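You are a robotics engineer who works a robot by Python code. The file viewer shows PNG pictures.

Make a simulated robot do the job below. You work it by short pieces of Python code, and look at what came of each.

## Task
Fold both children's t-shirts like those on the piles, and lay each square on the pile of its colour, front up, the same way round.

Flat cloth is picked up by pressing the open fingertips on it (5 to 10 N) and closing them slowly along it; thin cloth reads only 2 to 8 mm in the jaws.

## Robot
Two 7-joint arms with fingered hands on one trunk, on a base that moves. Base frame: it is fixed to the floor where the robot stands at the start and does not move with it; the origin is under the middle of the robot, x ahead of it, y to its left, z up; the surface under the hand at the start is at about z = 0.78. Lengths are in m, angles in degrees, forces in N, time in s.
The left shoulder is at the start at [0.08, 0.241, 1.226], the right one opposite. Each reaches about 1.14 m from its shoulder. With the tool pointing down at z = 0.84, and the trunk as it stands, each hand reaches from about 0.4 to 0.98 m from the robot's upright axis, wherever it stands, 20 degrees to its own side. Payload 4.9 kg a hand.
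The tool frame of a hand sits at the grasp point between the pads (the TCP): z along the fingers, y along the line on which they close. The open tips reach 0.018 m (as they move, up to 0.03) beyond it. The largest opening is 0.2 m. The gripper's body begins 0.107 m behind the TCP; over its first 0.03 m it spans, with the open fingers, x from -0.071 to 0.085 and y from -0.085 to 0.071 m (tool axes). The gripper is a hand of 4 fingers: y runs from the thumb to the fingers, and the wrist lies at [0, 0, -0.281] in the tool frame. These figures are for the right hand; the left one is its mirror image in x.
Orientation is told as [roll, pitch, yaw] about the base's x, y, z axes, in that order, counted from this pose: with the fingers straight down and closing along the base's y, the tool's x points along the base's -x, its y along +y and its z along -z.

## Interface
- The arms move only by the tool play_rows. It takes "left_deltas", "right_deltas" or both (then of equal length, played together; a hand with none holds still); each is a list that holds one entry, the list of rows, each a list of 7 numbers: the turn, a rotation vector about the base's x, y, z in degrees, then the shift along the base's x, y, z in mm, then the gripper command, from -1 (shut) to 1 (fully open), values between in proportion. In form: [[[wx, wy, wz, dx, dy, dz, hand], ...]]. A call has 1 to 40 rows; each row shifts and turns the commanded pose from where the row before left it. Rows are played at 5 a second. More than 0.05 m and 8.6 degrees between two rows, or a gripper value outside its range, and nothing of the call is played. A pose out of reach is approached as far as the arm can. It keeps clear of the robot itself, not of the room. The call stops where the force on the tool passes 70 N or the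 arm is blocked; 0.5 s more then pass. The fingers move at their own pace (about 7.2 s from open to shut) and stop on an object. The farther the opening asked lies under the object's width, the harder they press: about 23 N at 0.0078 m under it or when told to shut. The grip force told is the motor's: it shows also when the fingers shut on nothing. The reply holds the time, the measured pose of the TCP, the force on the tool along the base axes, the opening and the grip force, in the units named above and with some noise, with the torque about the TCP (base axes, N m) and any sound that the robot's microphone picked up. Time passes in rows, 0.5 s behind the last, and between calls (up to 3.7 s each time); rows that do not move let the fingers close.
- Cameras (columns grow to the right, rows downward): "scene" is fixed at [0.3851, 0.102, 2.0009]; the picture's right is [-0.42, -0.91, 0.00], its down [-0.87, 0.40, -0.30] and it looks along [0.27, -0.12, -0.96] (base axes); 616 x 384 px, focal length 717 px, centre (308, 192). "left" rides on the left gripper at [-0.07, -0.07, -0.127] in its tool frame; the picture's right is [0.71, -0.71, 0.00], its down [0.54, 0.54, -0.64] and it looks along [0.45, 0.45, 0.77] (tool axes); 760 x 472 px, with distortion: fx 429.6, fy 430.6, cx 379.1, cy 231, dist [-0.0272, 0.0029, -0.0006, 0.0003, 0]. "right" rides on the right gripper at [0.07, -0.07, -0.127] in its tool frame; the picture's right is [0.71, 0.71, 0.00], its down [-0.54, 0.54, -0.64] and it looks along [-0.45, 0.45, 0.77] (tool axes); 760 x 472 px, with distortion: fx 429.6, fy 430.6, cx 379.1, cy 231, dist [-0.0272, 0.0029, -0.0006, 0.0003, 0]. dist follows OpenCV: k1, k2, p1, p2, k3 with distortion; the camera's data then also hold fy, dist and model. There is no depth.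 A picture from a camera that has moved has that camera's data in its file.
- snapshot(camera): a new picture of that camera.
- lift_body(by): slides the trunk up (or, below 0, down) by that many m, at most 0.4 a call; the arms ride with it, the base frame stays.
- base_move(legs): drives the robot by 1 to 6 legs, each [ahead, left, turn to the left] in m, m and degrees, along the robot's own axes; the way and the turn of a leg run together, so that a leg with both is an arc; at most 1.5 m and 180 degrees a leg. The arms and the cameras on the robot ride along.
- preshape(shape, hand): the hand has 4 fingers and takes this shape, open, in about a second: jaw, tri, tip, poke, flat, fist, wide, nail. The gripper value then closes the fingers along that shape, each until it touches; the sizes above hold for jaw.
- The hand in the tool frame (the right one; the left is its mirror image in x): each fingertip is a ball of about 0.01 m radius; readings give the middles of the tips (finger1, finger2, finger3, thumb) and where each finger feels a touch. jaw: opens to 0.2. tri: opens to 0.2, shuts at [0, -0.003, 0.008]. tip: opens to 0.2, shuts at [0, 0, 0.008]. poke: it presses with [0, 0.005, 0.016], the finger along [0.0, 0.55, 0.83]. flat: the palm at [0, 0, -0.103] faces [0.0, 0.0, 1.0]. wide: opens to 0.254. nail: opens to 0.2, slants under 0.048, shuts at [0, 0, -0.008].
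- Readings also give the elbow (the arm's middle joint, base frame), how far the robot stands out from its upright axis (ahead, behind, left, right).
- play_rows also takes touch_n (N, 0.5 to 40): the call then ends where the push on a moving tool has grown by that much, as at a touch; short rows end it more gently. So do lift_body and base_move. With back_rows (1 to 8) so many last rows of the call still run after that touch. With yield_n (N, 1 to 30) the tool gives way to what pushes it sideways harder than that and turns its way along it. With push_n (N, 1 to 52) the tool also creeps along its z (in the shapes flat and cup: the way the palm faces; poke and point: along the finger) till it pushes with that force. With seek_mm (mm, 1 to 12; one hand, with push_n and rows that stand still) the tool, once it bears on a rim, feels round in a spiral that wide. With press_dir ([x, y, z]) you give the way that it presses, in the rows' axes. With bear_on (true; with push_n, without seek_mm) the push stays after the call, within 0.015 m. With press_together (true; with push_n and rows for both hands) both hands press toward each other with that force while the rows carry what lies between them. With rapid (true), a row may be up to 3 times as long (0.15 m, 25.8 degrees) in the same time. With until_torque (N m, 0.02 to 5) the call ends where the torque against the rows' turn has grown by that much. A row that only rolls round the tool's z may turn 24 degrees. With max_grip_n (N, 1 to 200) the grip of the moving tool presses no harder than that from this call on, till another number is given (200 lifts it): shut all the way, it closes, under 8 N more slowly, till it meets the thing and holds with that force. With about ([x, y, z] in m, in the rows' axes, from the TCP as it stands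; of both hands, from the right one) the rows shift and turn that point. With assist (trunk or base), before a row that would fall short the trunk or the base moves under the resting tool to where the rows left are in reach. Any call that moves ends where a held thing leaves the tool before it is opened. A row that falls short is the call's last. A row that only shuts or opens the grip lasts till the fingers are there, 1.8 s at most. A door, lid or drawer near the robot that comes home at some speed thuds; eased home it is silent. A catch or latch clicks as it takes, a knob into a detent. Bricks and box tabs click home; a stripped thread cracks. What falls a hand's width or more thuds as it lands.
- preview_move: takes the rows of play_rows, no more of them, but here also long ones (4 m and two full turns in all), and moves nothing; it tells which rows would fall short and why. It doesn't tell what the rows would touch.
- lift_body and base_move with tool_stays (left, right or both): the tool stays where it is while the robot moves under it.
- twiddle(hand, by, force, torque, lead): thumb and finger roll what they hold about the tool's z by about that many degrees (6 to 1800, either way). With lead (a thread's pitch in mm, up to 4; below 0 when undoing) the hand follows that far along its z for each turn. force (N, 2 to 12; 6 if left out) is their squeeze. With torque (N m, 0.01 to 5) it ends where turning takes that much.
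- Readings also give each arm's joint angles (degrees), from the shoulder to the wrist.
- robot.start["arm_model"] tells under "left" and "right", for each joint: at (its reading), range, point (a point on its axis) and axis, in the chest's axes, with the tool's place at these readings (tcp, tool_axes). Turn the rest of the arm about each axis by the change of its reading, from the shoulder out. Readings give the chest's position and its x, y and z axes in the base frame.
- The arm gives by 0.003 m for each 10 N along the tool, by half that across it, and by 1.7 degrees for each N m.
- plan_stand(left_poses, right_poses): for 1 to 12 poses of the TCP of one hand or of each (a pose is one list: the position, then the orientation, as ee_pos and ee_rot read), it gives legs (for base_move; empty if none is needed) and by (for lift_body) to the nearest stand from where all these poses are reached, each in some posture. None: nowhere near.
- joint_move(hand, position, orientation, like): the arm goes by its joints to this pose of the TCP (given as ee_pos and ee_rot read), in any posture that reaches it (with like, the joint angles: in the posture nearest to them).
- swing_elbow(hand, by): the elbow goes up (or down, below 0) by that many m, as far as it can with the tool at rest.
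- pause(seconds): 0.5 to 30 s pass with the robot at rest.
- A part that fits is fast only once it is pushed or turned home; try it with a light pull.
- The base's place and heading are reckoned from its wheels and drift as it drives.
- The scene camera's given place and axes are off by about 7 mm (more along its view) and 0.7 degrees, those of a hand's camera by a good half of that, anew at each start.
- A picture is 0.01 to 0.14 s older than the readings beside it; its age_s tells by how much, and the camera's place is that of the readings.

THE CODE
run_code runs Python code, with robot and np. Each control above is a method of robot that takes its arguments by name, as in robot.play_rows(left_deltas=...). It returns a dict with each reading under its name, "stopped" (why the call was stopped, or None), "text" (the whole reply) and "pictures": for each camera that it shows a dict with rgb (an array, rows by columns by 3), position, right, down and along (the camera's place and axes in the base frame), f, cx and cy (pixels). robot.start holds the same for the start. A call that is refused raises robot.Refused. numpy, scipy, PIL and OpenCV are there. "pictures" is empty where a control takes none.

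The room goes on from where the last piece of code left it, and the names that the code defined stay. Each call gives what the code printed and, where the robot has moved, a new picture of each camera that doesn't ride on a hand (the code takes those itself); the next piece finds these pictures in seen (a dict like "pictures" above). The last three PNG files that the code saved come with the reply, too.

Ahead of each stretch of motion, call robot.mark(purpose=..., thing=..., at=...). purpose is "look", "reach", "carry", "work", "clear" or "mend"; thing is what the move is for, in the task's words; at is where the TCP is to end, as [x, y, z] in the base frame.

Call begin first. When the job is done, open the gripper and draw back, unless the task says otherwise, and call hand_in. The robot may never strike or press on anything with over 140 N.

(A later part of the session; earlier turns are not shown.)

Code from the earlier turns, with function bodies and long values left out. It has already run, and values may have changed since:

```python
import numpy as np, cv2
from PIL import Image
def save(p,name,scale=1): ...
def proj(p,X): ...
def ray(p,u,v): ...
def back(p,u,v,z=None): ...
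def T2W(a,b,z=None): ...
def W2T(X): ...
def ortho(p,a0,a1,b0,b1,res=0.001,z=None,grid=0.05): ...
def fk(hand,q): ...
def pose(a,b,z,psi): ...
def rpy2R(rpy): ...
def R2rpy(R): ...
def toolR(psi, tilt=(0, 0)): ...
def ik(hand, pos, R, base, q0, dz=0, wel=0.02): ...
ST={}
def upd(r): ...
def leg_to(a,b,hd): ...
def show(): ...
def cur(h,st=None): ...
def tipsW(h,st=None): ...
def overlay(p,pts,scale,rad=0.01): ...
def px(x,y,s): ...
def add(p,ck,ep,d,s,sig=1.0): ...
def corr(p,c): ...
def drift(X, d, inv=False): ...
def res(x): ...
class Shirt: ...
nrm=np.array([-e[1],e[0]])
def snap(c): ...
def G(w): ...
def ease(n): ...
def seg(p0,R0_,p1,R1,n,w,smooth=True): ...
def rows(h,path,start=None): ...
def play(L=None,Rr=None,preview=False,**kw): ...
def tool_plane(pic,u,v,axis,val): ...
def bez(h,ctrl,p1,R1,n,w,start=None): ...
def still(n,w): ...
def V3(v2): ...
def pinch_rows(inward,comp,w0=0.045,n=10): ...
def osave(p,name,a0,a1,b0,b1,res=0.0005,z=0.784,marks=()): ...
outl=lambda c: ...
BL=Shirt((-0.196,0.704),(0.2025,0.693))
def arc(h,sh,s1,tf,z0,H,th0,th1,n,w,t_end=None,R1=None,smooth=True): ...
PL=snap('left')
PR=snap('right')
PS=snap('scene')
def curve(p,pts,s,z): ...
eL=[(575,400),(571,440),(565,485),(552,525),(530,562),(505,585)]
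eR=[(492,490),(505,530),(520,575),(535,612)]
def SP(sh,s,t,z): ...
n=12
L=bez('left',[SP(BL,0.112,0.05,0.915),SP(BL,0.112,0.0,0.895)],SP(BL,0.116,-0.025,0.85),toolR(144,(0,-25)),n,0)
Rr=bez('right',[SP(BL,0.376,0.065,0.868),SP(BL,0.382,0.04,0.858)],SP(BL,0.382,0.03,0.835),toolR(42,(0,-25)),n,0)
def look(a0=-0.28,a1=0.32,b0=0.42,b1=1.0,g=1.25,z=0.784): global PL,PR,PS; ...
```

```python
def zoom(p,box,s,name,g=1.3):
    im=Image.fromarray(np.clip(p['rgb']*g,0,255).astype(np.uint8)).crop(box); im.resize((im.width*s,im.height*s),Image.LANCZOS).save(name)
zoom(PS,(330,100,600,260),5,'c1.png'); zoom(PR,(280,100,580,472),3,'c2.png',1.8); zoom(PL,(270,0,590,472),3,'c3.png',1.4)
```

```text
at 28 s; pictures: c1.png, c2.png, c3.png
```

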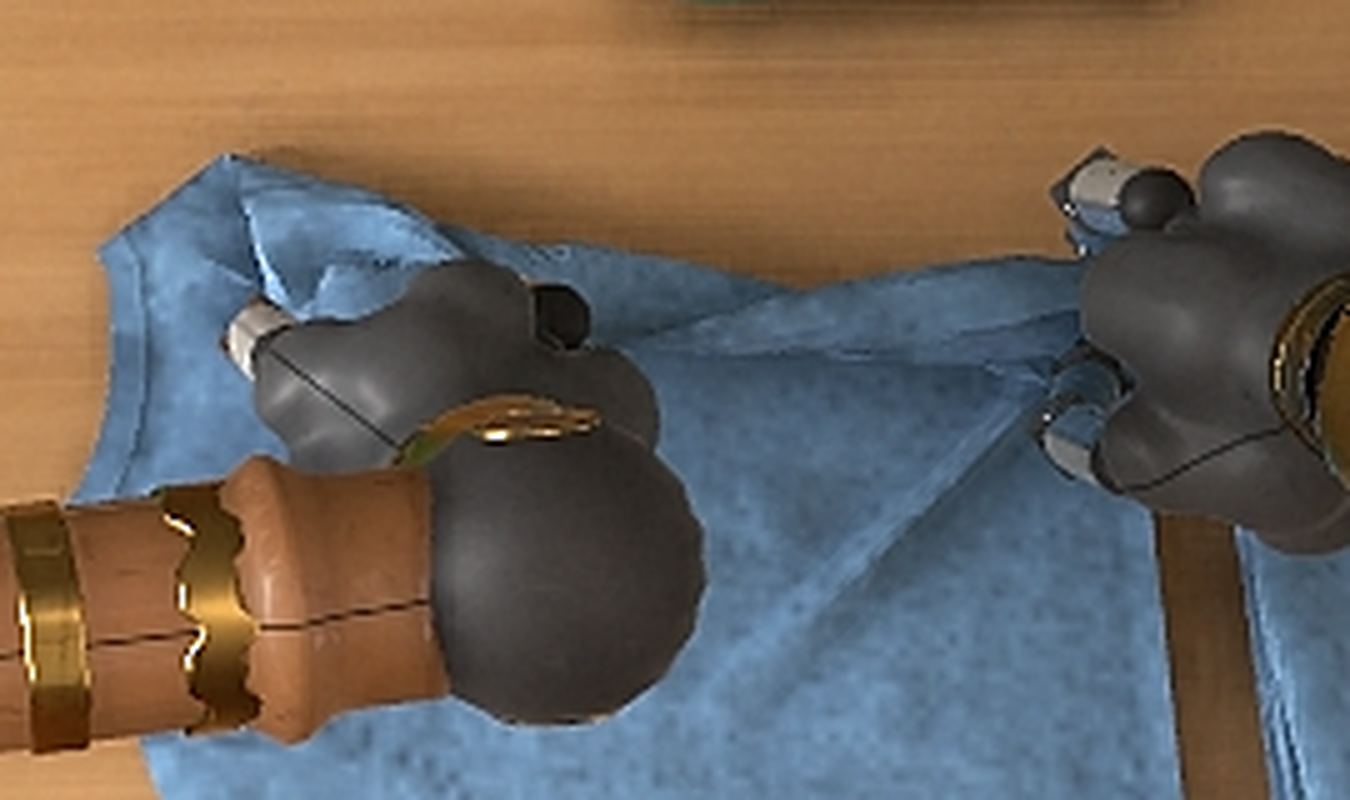

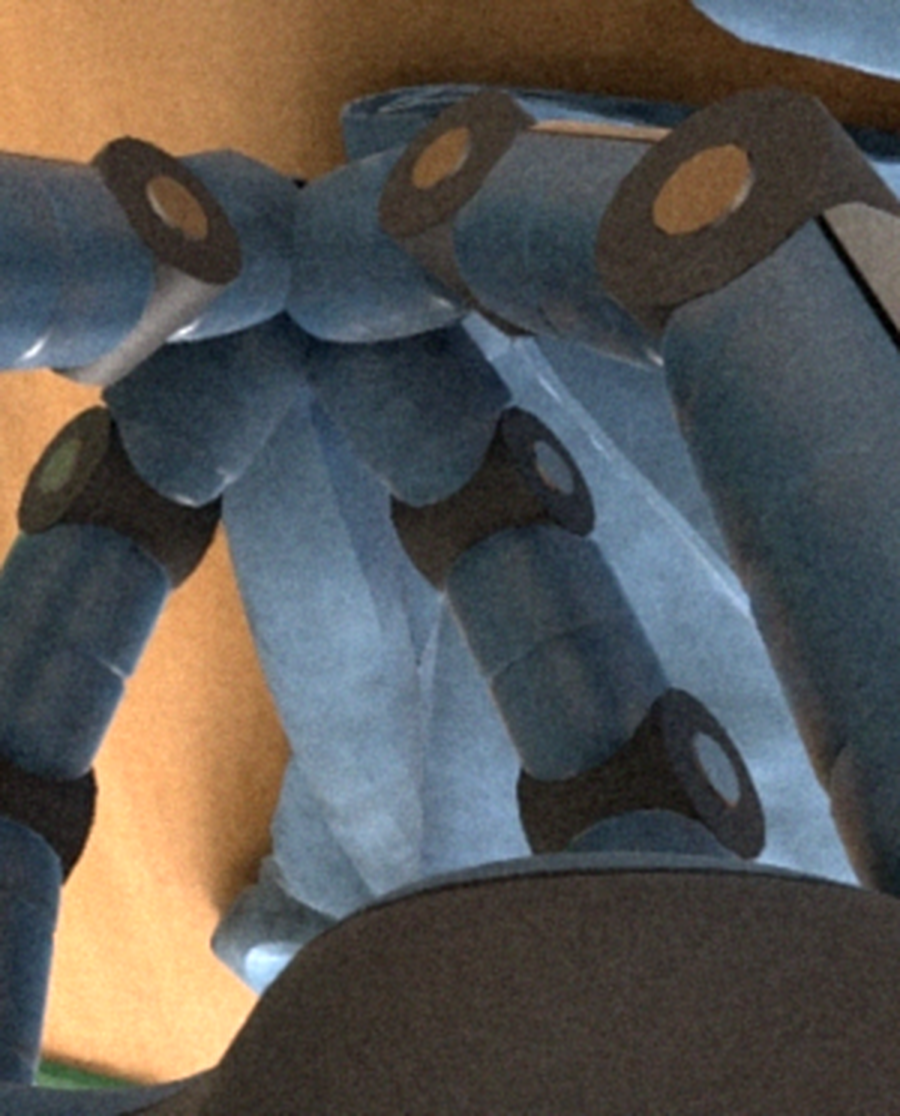

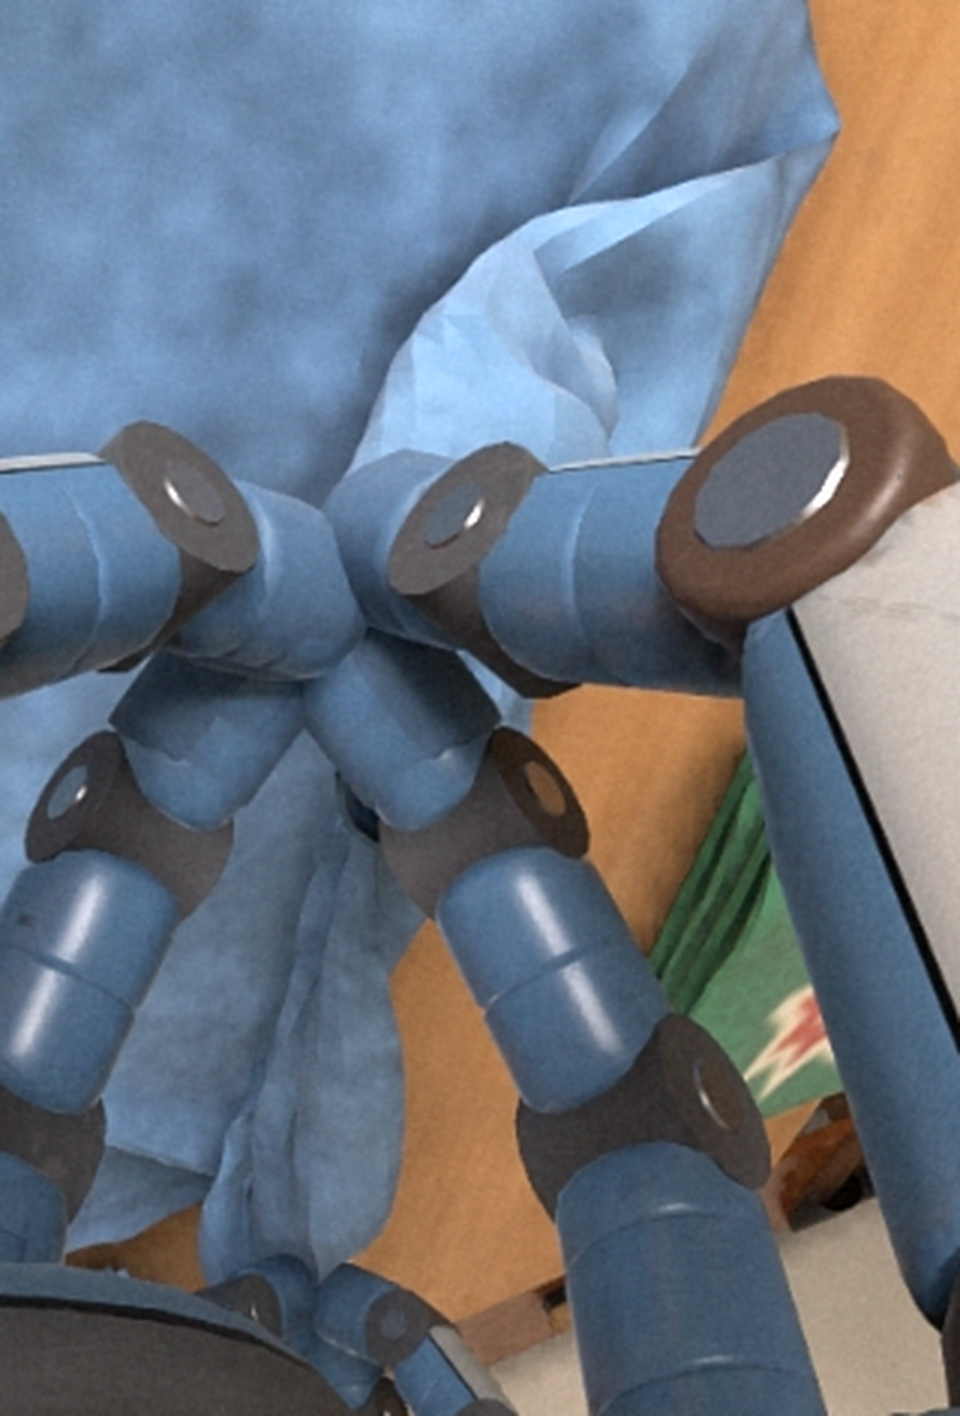

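```python
n=9
L=bez('left',[SP(BL,0.108,-0.04,0.84)],SP(BL,0.108,-0.042,0.816),toolR(144,(0,-30)),n,0)
Rr=bez('right',[SP(BL,0.37,0.042,0.83)],SP(BL,0.366,0.046,0.814),toolR(42,(0,-40)),n,0)
r=play(L,Rr); look(g=1.5)
```

```text
left T [-0.0883  0.6594] z 0.816 rpy [-18.7, 23.7, 115.2] psi 139.9 w 0.021 gf 23.9 F [-2.5, -1.0, 0.0] q [48.3, 73.7, -108.0, 131.2, 35.9, -85.6, -39.0]
right T [0.171  0.7398] z 0.8138 rpy [-29.6, -28.5, 25.2] psi 49.9 w 0.0221 gf 22.9 F [2.9, 0.1, -0.3] q [48.7, 72.4, -109.1, 124.7, 24.2, -80.6, -46.3]
base [0.0377 0.0563] 0.69 t 30.2 stopped None
at 30 s; pictures: scene, l.png, r.png, o1.png
```

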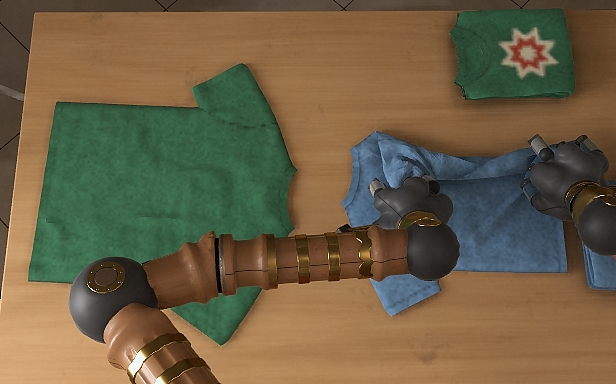

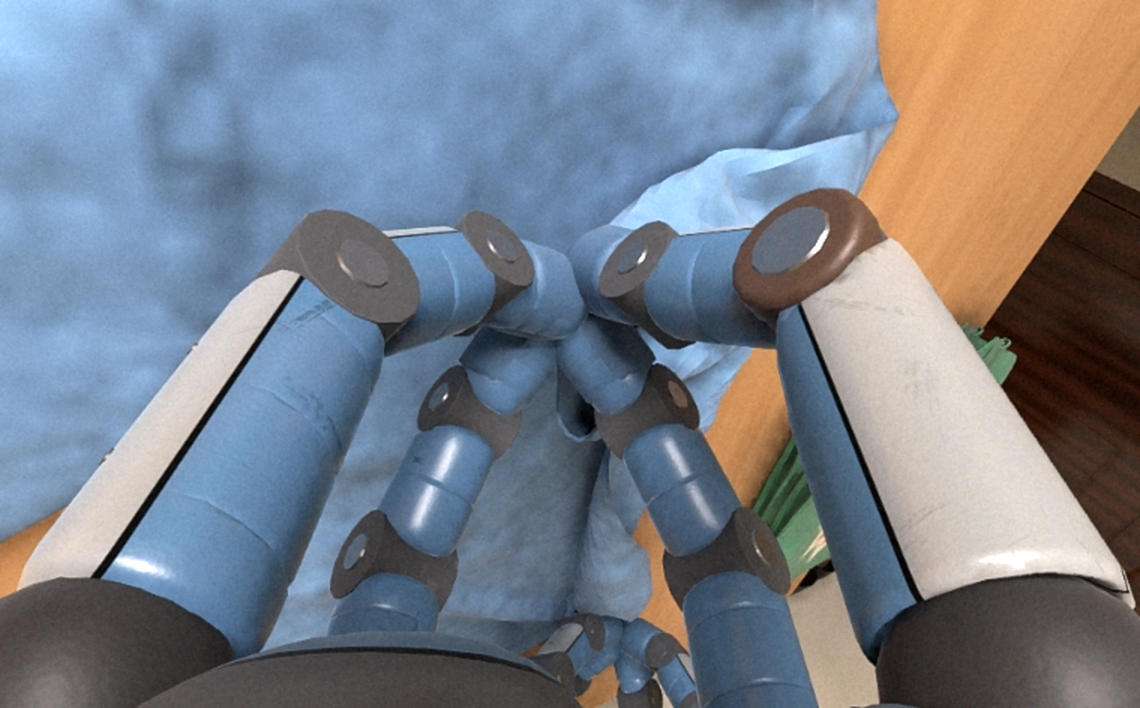

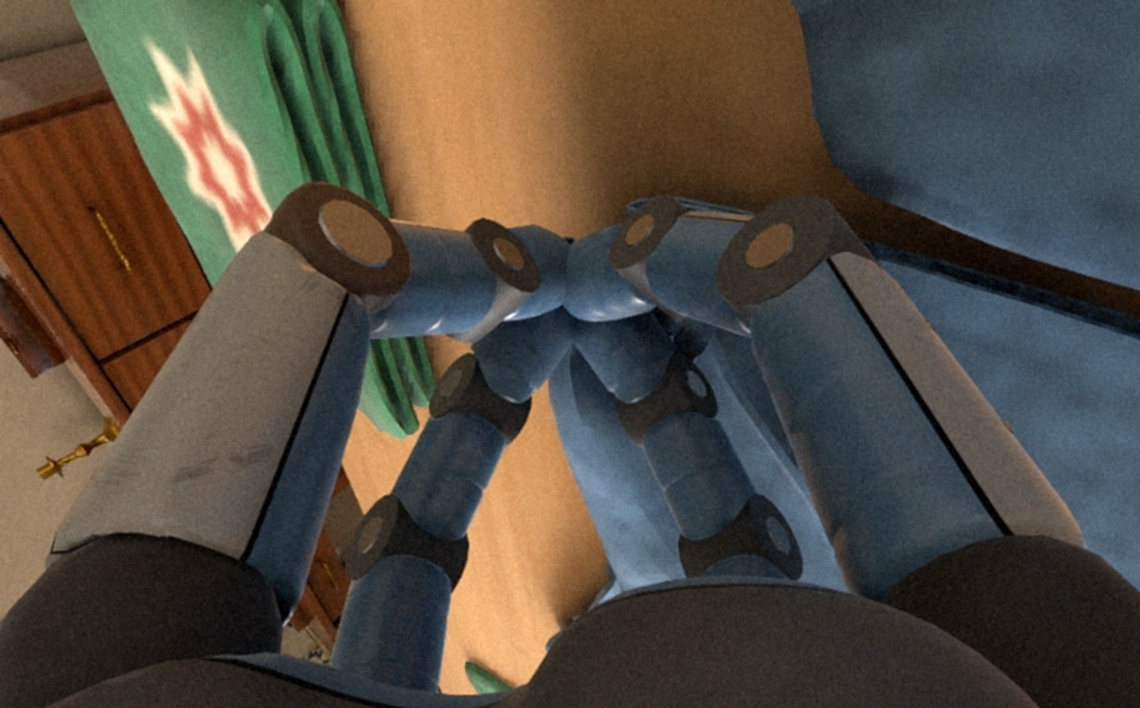

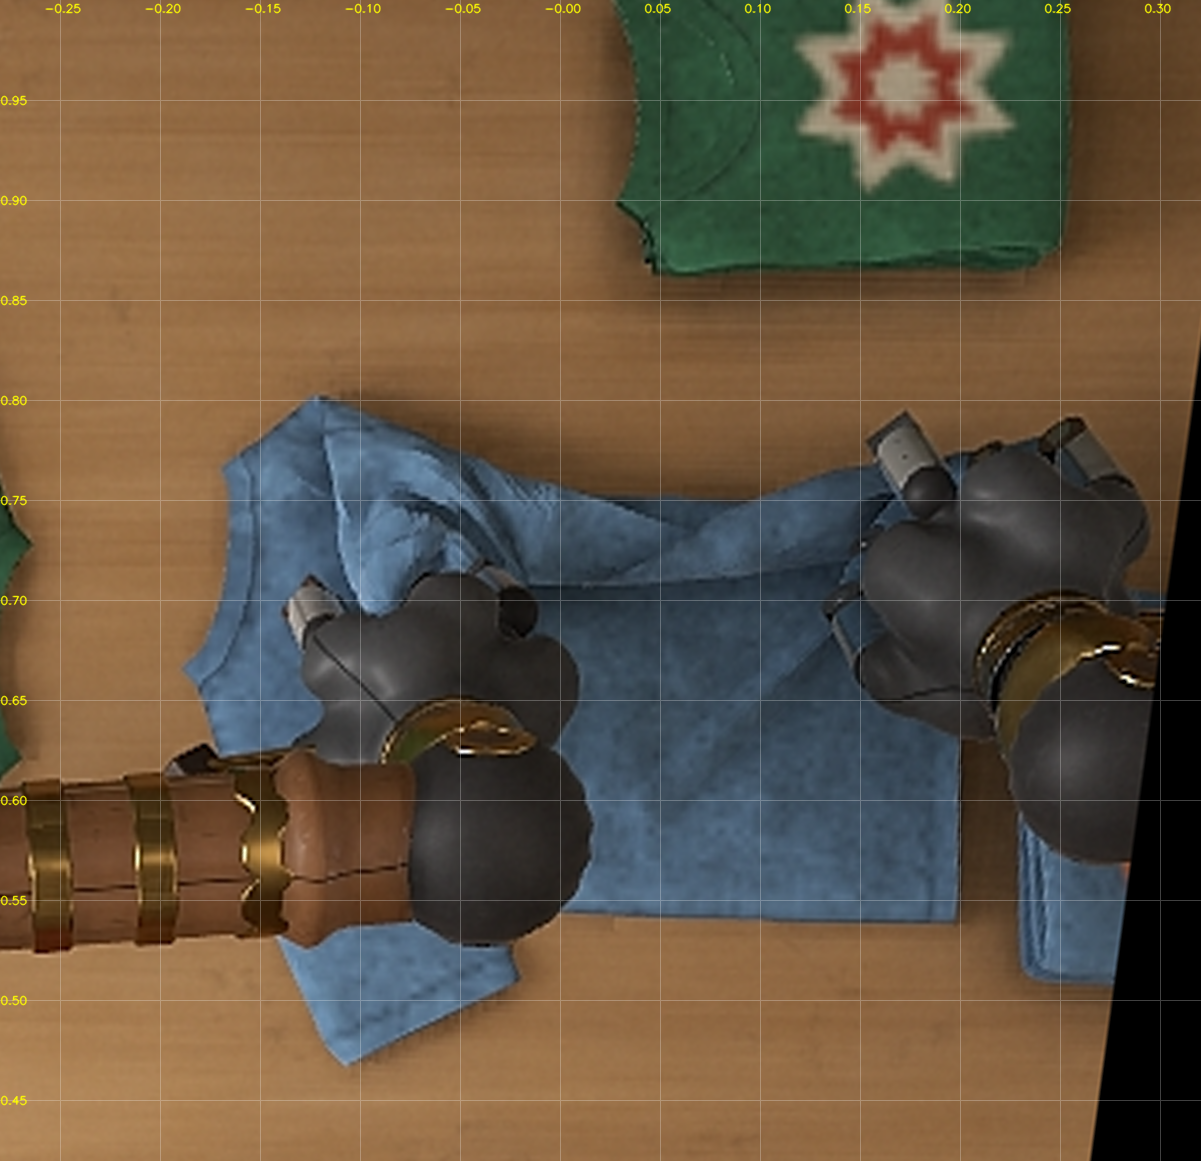

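```python
robot.mark(purpose="mend",thing="blue t-shirt, lay the rolled far side flat again",at=[float(v) for v in SP(BL,0.10,0.19,0.80)])
n=20
L=bez('left',[SP(BL,0.108,0.0,0.91),SP(BL,0.10,0.13,0.92),SP(BL,0.098,0.19,0.85)],SP(BL,0.098,0.19,0.806),toolR(144),n,0)
Rr=bez('right',[SP(BL,0.362,0.06,0.85),SP(BL,0.356,0.10,0.855),SP(BL,0.354,0.112,0.825)],SP(BL,0.354,0.112,0.806),toolR(42),n,0)
r=play(L,Rr); look(g=1.3)
```

```text
left T [-0.0927  0.8915] z 0.806 rpy [-0.4, 0.2, 119.2] psi 143.9 w 0.021 gf 23.0 F [-2.4, 0.1, -0.2] q [23.0, 77.6, -89.9, 65.3, 78.2, -84.4, -83.9]
right T [0.1613 0.8064] z 0.8058 rpy [0.3, 0.0, 17.5] psi 42.2 w 0.0221 gf 23.2 F [1.4, 0.6, 0.8] q [32.5, 77.0, -93.1, 86.0, 77.1, -86.0, -77.2]
base [0.0377 0.0563] 0.69 t 34.5 stopped None
at 35 s; pictures: scene, l.png, r.png, o1.png
```

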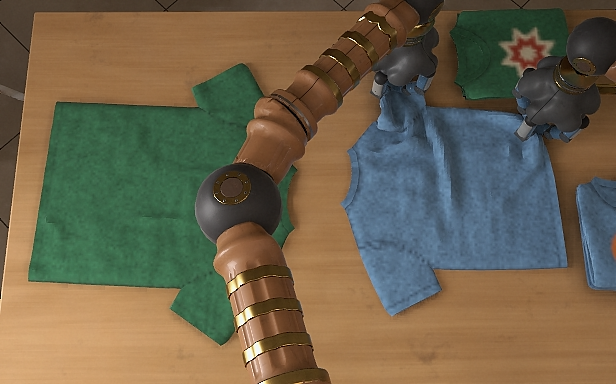

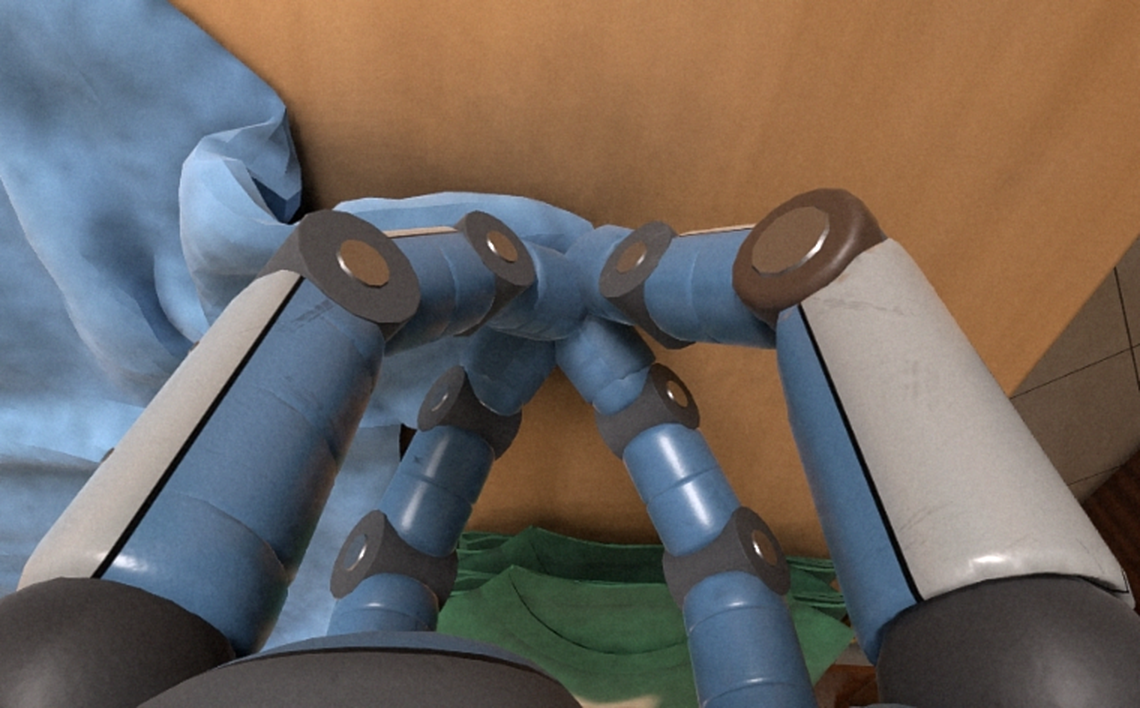

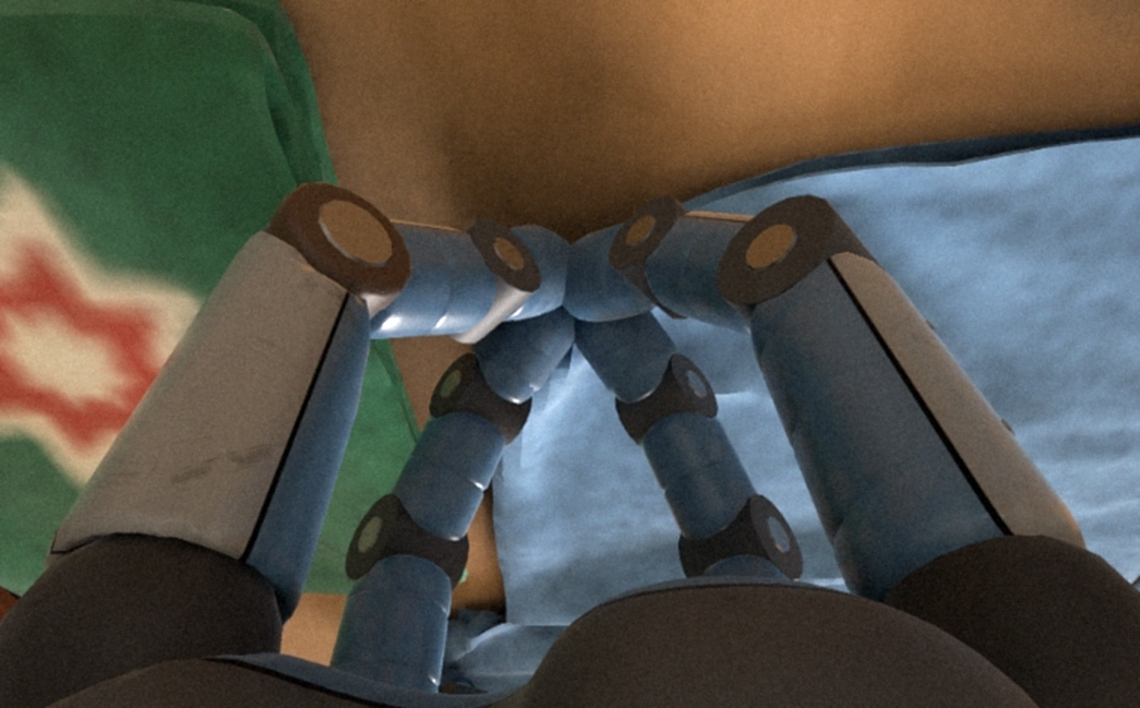

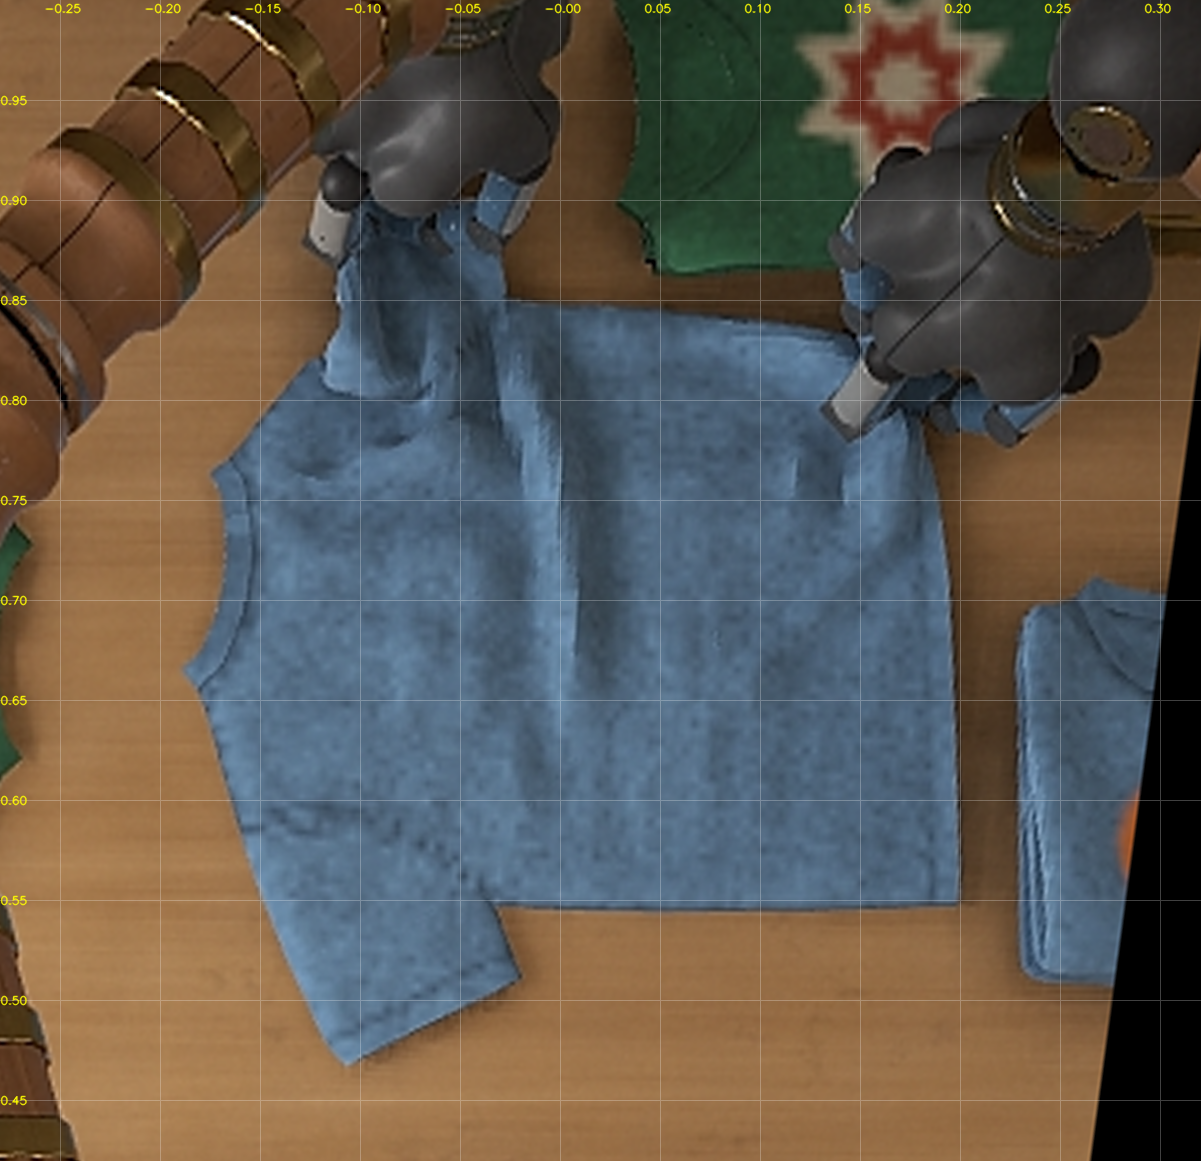

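```python
pL,RL=cur('left'); n=7
tgt=pL+V3(nrm*0.02+np.array([0.004,0])); tgt[2]=0.8015
L=seg(pL,RL,tgt,RL,n,[0.025,0.029,0.033,0.037,0.041,0.045,0.05],smooth=False)
L+=seg(tgt,RL,tgt+np.array([0,0,0.05])+V3(np.array([-0.02,-0.015])),RL,4,0.05)
r=play(L,None); look(g=1.3)
```

```text
left T [-0.0979  0.8919] z 0.8518 rpy [-0.2, -0.2, 119.2] psi 143.9 w 0.0493 gf 0.0 F [-2.0, 0.0, -2.6] q [23.8, 80.7, -88.5, 66.9, 80.6, -87.6, -83.6]
right T [0.1614 0.8064] z 0.8061 rpy [0.2, 0.0, 17.5] psi 42.2 w 0.0221 gf 22.4 F [1.2, 1.2, 0.2] q [32.5, 77.0, -93.1, 86.1, 77.1, -86.1, -77.2]
base [0.0377 0.0563] 0.69 t 37.3 stopped None
at 37 s; pictures: scene, l.png, r.png, o1.png
```

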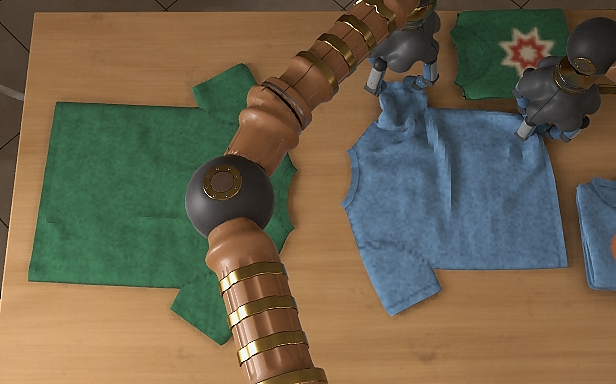

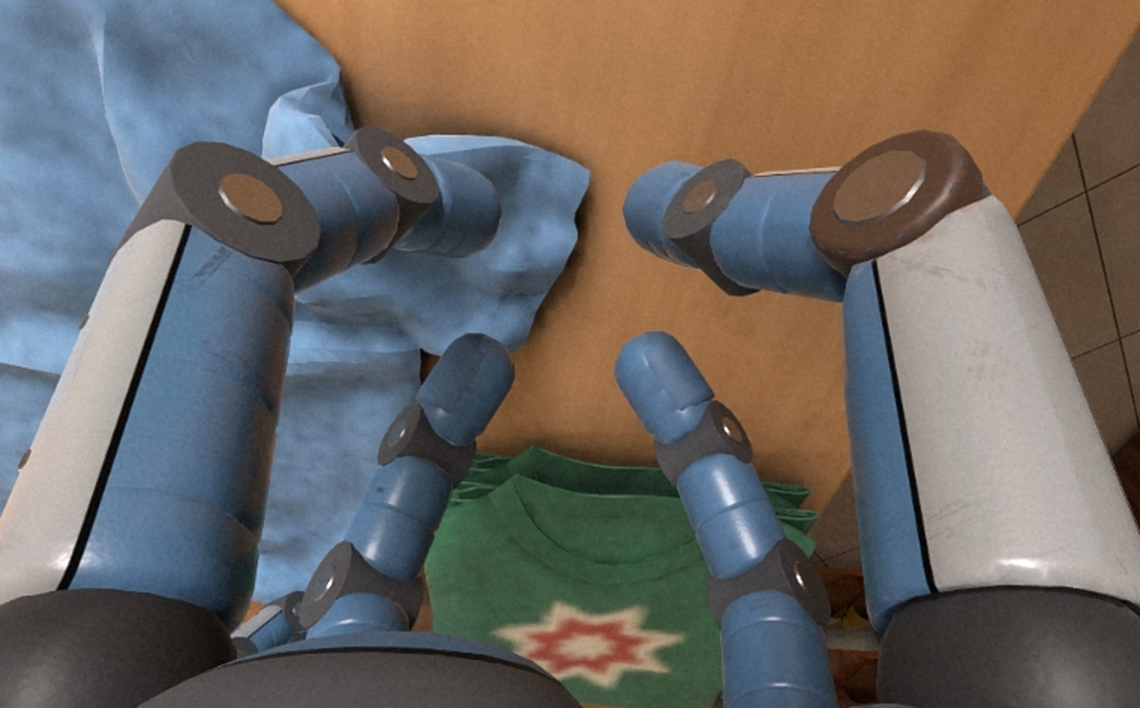

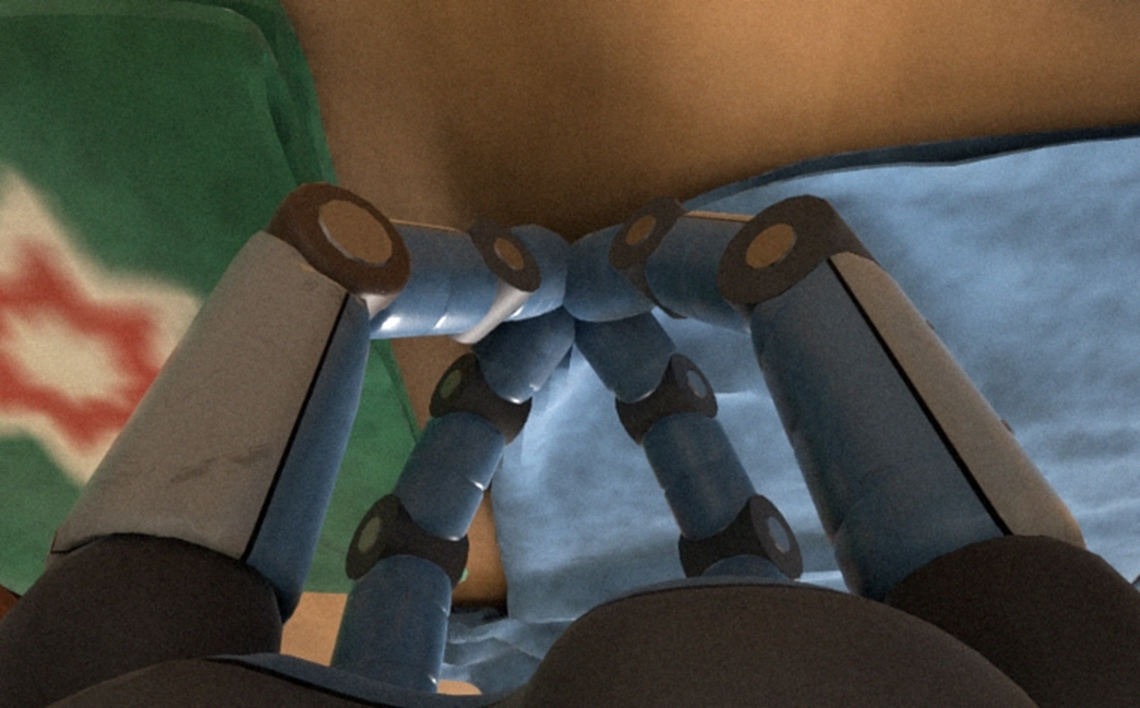

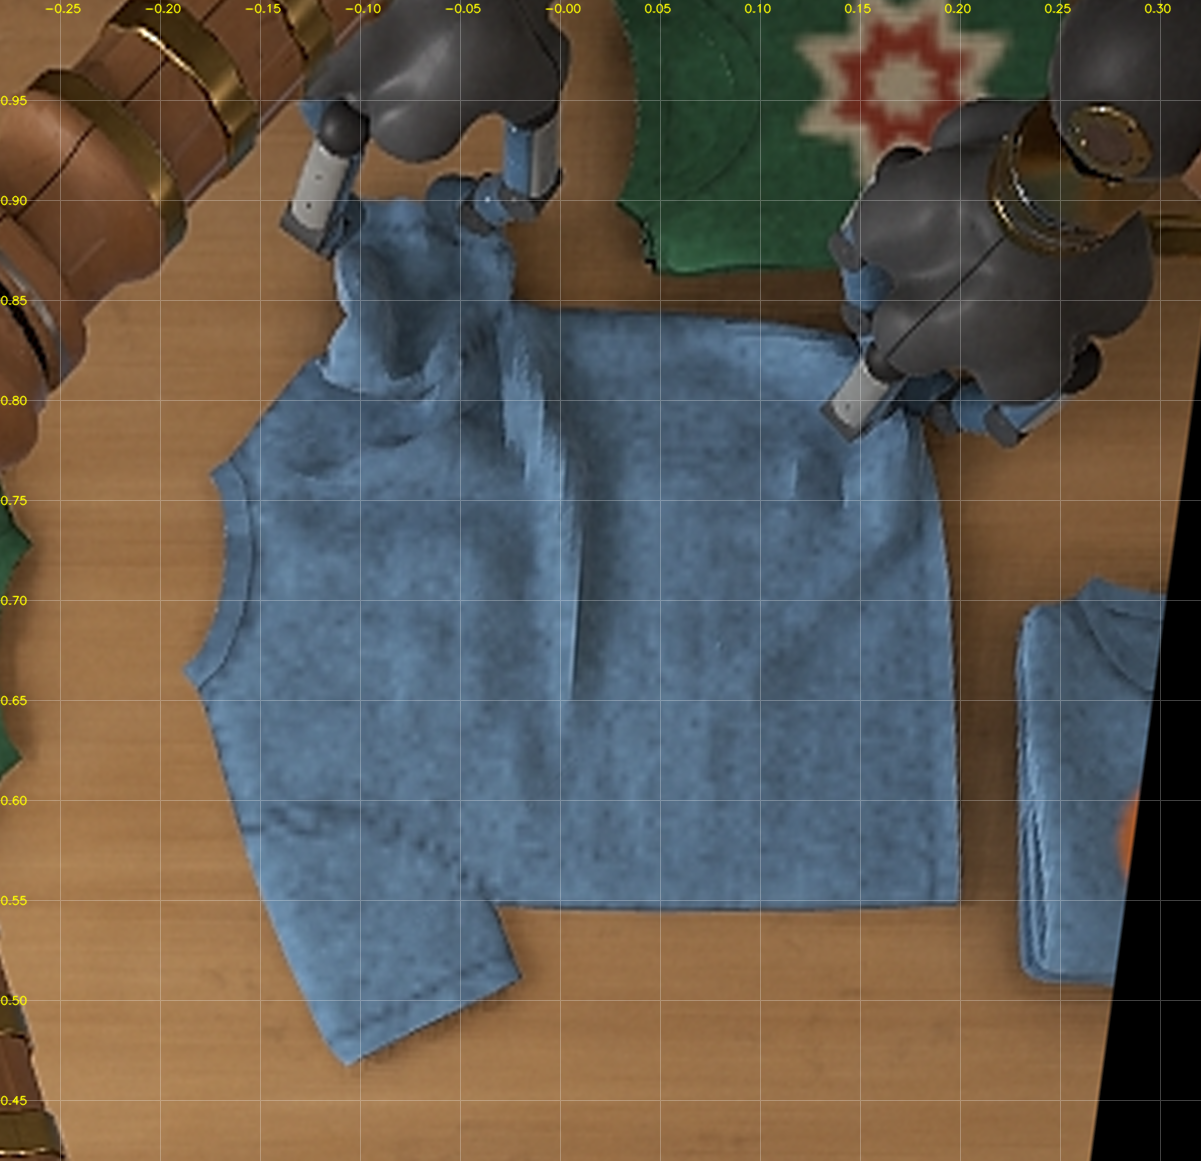

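```python
robot.mark(purpose="mend",thing="blue t-shirt, draw the collar end straight",at=[float(v) for v in T2W(-0.159,0.706,0.80)])
n=12
L=bez('left',[T2W(-0.105,0.80,0.87),T2W(-0.115,0.715,0.85)],T2W(-0.115,0.715,0.808),toolR(131.5),n,0.08)
r=play(L,None)
def srow(da,db,rz,w,dz=0): 
    d=V3([da,db])*1000; return [0,0,float(rz),float(d[0]),float(d[1]),float(dz*1000),G(w)]
rl=still(5,0.08)+[srow(-0.019/5,-0.009/5,6.5/5,0.08)]*5
r=upd(robot.play_rows(left_deltas=[rl],push_n=4)); show()
r=upd(robot.play_rows(left_deltas=[[srow(-0.026/5,0,0,0.08)]*5],right_deltas=[[srow(-0.022/5,0,0,0)]*5])); show()
look(g=1.3)
```

```text
left T [-0.1148  0.7153] z 0.8079 rpy [0.1, 0.3, 106.8] psi 131.5 w 0.0798 gf 0.0 F [-2.8, -0.1, -0.7] q [41.8, 76.0, -95.8, 103.7, 74.8, -87.3, -76.2]
right T [0.1614 0.8064] z 0.806 rpy [0.2, 0.0, 17.5] psi 42.2 w 0.0221 gf 23.1 F [0.9, 1.4, 0.0] q [32.5, 77.0, -93.1, 86.0, 77.2, -86.1, -77.3]
base [0.0377 0.0563] 0.69 t 40.0 stopped None
left T [-0.1331  0.7066] z 0.8007 rpy [0.0, 0.3, 113.3] psi 138.0 w 0.0798 gf 0.1 F [-3.5, -1.9, 5.5] q [44.5, 74.8, -96.3, 105.3, 73.5, -87.6, -70.8]
right T [0.1615 0.8062] z 0.8061 rpy [0.2, 0.0, 17.5] psi 42.2 w 0.0221 gf 22.8 F [0.9, 1.4, -0.1] q [32.4, 77.0, -93.1, 85.9, 77.2, -86.0, -77.3]
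base [0.0377 0.0563] 0.69 t 42.5 stopped None
left T [-0.1593  0.7061] z 0.8011 rpy [0.1, 0.2, 113.3] psi 138.0 w 0.0787 gf 0.0 F [-3.5, -3.9, 6.5] q [47.3, 74.9, -96.4, 105.7, 73.6, -87.6, -73.1]
right T [0.1393 0.806 ] z 0.8063 rpy [0.2, 0.0, 17.5] psi 42.2 w 0.0221 gf 23.1 F [0.7, 1.0, -0.5] q [30.2, 76.7, -92.6, 85.0, 76.9, -86.3, -76.0]
base [0.0377 0.0563] 0.69 t 44.0 stopped None
at 44 s; pictures: scene, l.png, r.png, o1.png
```

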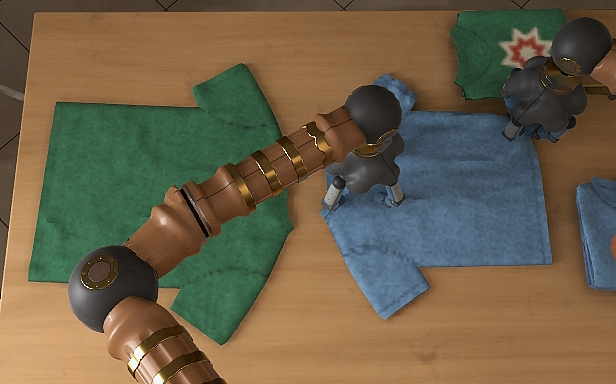

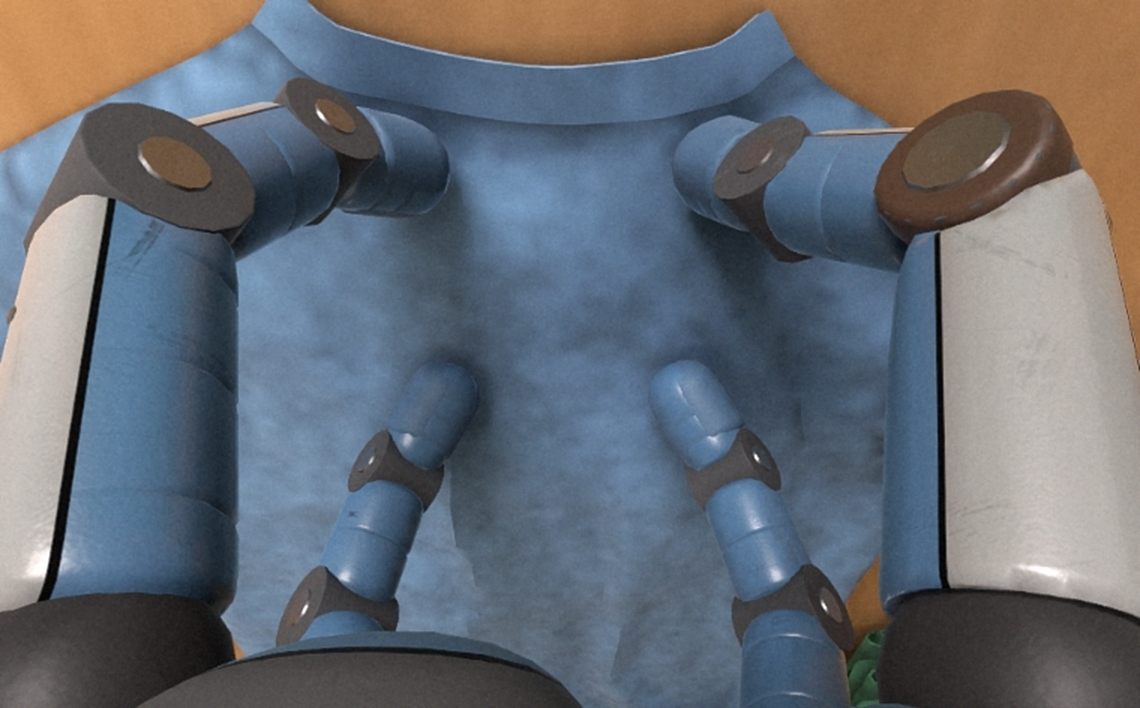

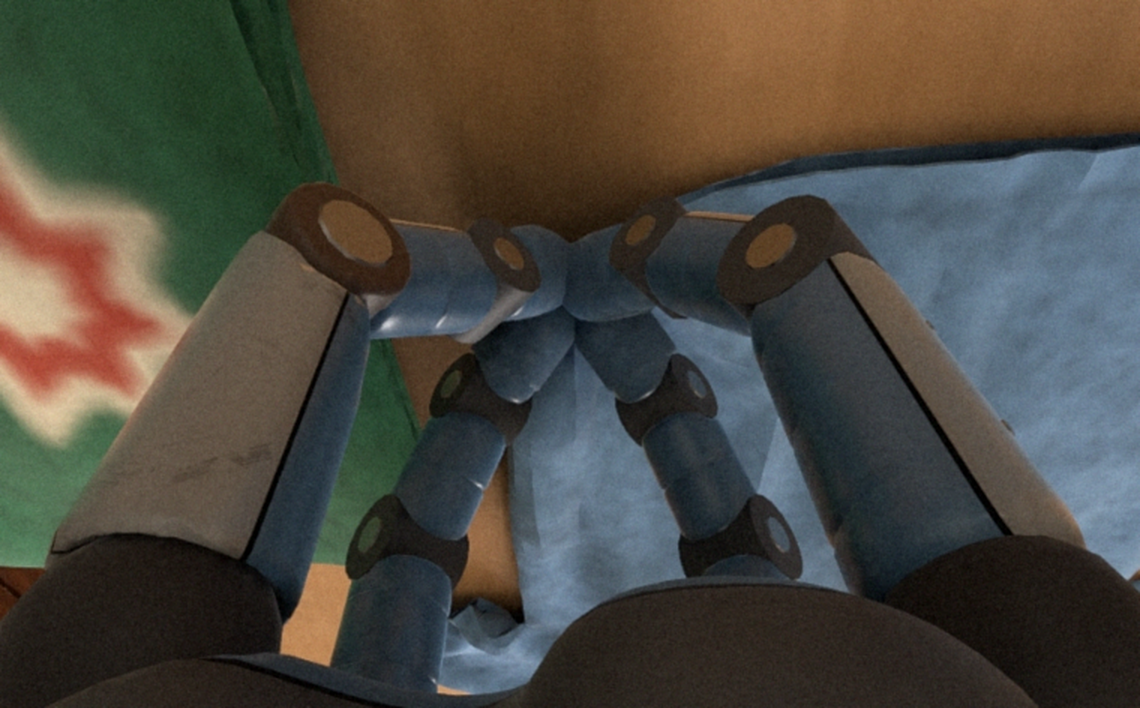

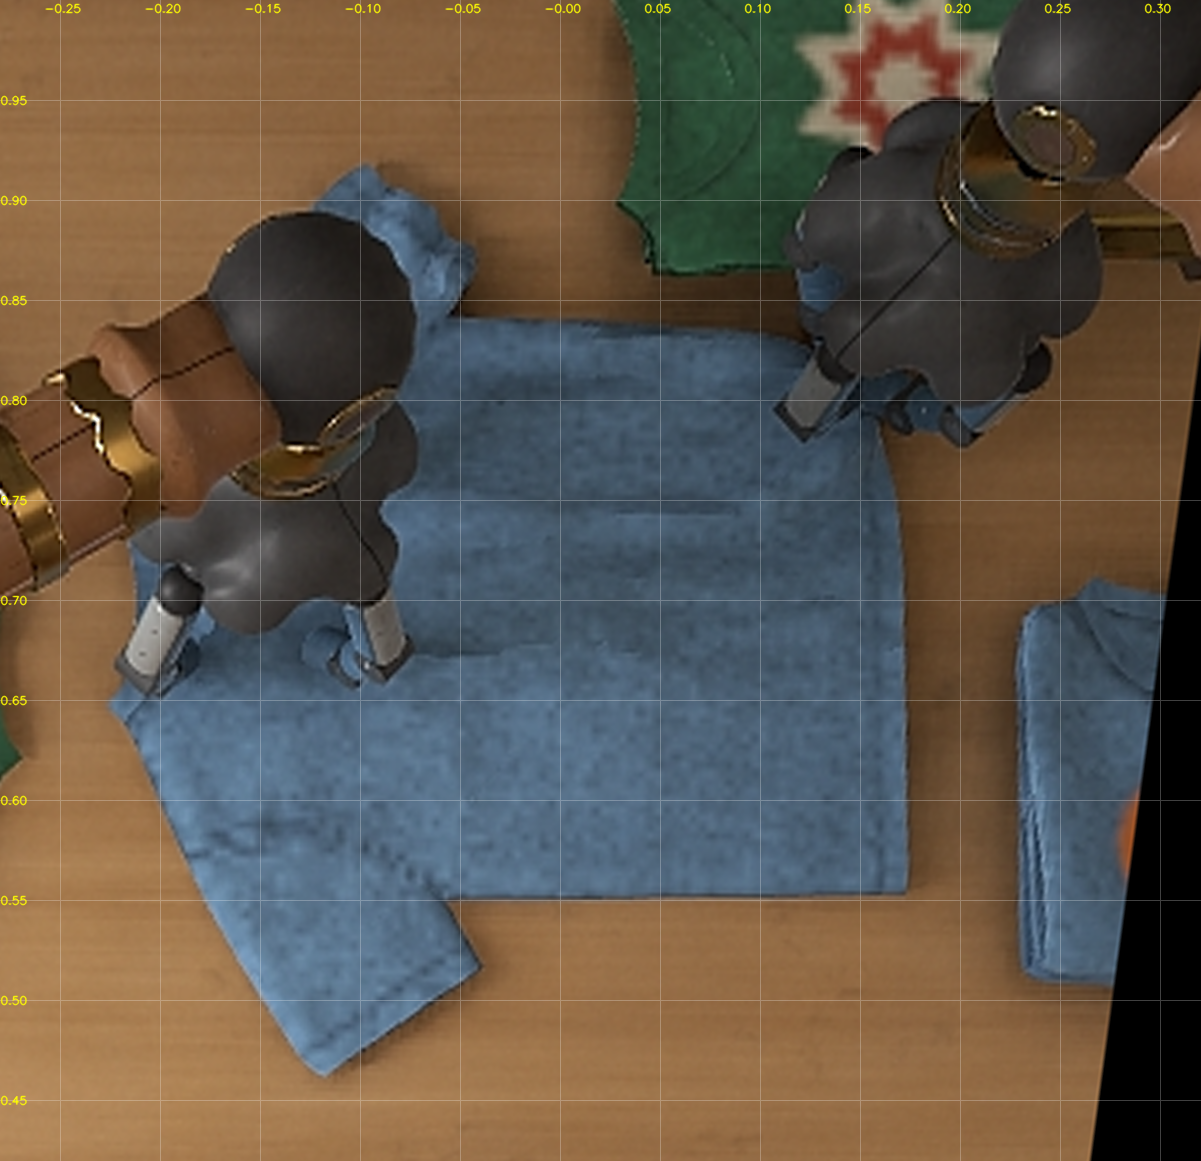

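```python
robot.mark(purpose="clear",thing="blue t-shirt",at=[float(v) for v in T2W(0.153,0.809,0.8015)])
pR,RR=cur('right'); pL,RL=cur('left'); n=5
tR=T2W(0.153,0.809,0.8015)
Rr=seg(pR,RR,tR,RR,n,[0.025,0.029,0.033,0.037,0.04],smooth=False)
L=seg(pL,RL,pL+np.array([0,0,0.04]),RL,n,0.08,smooth=False)
r=play(L,Rr)
W0=0.04; D0=(W0/2+0.01)/np.sqrt(2); DC=0.007
def unit(v): v=np.asarray(v,float); return v/np.linalg.norm(v)
def tuck(corner,along,inward,first=0.008,depth=0.010,keep=0.0):
    # two fingertips on the edge, from 'first' beyond the corner; keep=+1: the inner one stays, -1: the corner one stays
    e=unit(along); nn=np.array([-e[1],e[0]]); nn=nn if nn@np.asarray(inward)>0 else -nn
    st=np.asarray(corner)+e*(first+D0)+nn*(depth-D0)
    return st,(D0-DC)*(nn+keep*e),np.degrees(np.arctan2(e[1],e[0]))
sL,cL,aL=tuck((-0.118,0.462),(0.079,0.055),(0,1)); sR,cR,aR=tuck((0.173,0.553),(-1,-0.012),(0,1),keep=1)
print(sL,cL,aL,sR,cR,aR)
robot.mark(purpose="reach",thing="blue t-shirt, near cuff and hem corner",at=[float(v) for v in T2W(*sR,0.80)])
n=14
L=bez('left',[T2W(-0.14,0.6,0.88),T2W(*sL,0.88)],T2W(*sL,0.835),toolR(aL+135),n,W0)
Rr=bez('right',[T2W(0.15,0.80,0.885),T2W(*sR,0.89)],T2W(*sR,0.835),toolR(45.7),n,W0)
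r=play(L,Rr)
PL=snap('left'); PR=snap('right'); PS=snap('scene')
def tipsT(h): return [W2T(t) for t in tipsW(h)]
osave(PL,'l.png',-0.2,0.05,0.38,0.6,0.0003,marks=tipsT('left')); osave(PR,'r.png',0.0,0.25,0.44,0.66,0.0003,marks=tipsT('right')); osave(PS,'o1.png',-0.28,0.32,0.42,1.0)
```

```text
left T [-0.1598  0.7065] z 0.839 rpy [0.0, 0.2, 113.3] psi 138.0 w 0.0795 gf 0.0 F [-2.2, -1.4, -0.4] q [47.3, 77.5, -93.9, 107.3, 76.7, -89.6, -72.3]
right T [0.1529 0.8091] z 0.8009 rpy [0.3, 0.0, 17.5] psi 42.2 w 0.04 gf 0.1 F [2.7, 2.2, 0.9] q [31.3, 77.0, -93.5, 84.8, 77.3, -85.3, -77.2]
base [0.0377 0.0563] 0.69 t 45.8 stopped None
[-0.0876  0.4695] [-0.0081  0.0117] 34.845733419799735 [0.1439 0.5414] [-0.0144  0.014 ] -179.3124836453609
left T [-0.0875  0.4697] z 0.8348 rpy [0.3, 0.2, 145.2] psi 169.9 w 0.0392 gf 0.0 F [-0.8, 0.1, 0.4] q [49.6, 73.6, -103.0, 141.0, 69.4, -94.4, -8.3]
right T [0.1443 0.541 ] z 0.8357 rpy [-0.1, 0.2, 20.9] psi 45.6 w 0.0406 gf 0.1 F [0.9, 0.3, 0.5] q [44.9, 76.2, -99.8, 130.7, 73.1, -92.1, -48.2]
base [0.0377 0.0563] 0.69 t 49.1 stopped None
at 49 s; pictures: scene, l.png, r.png, o1.png
```

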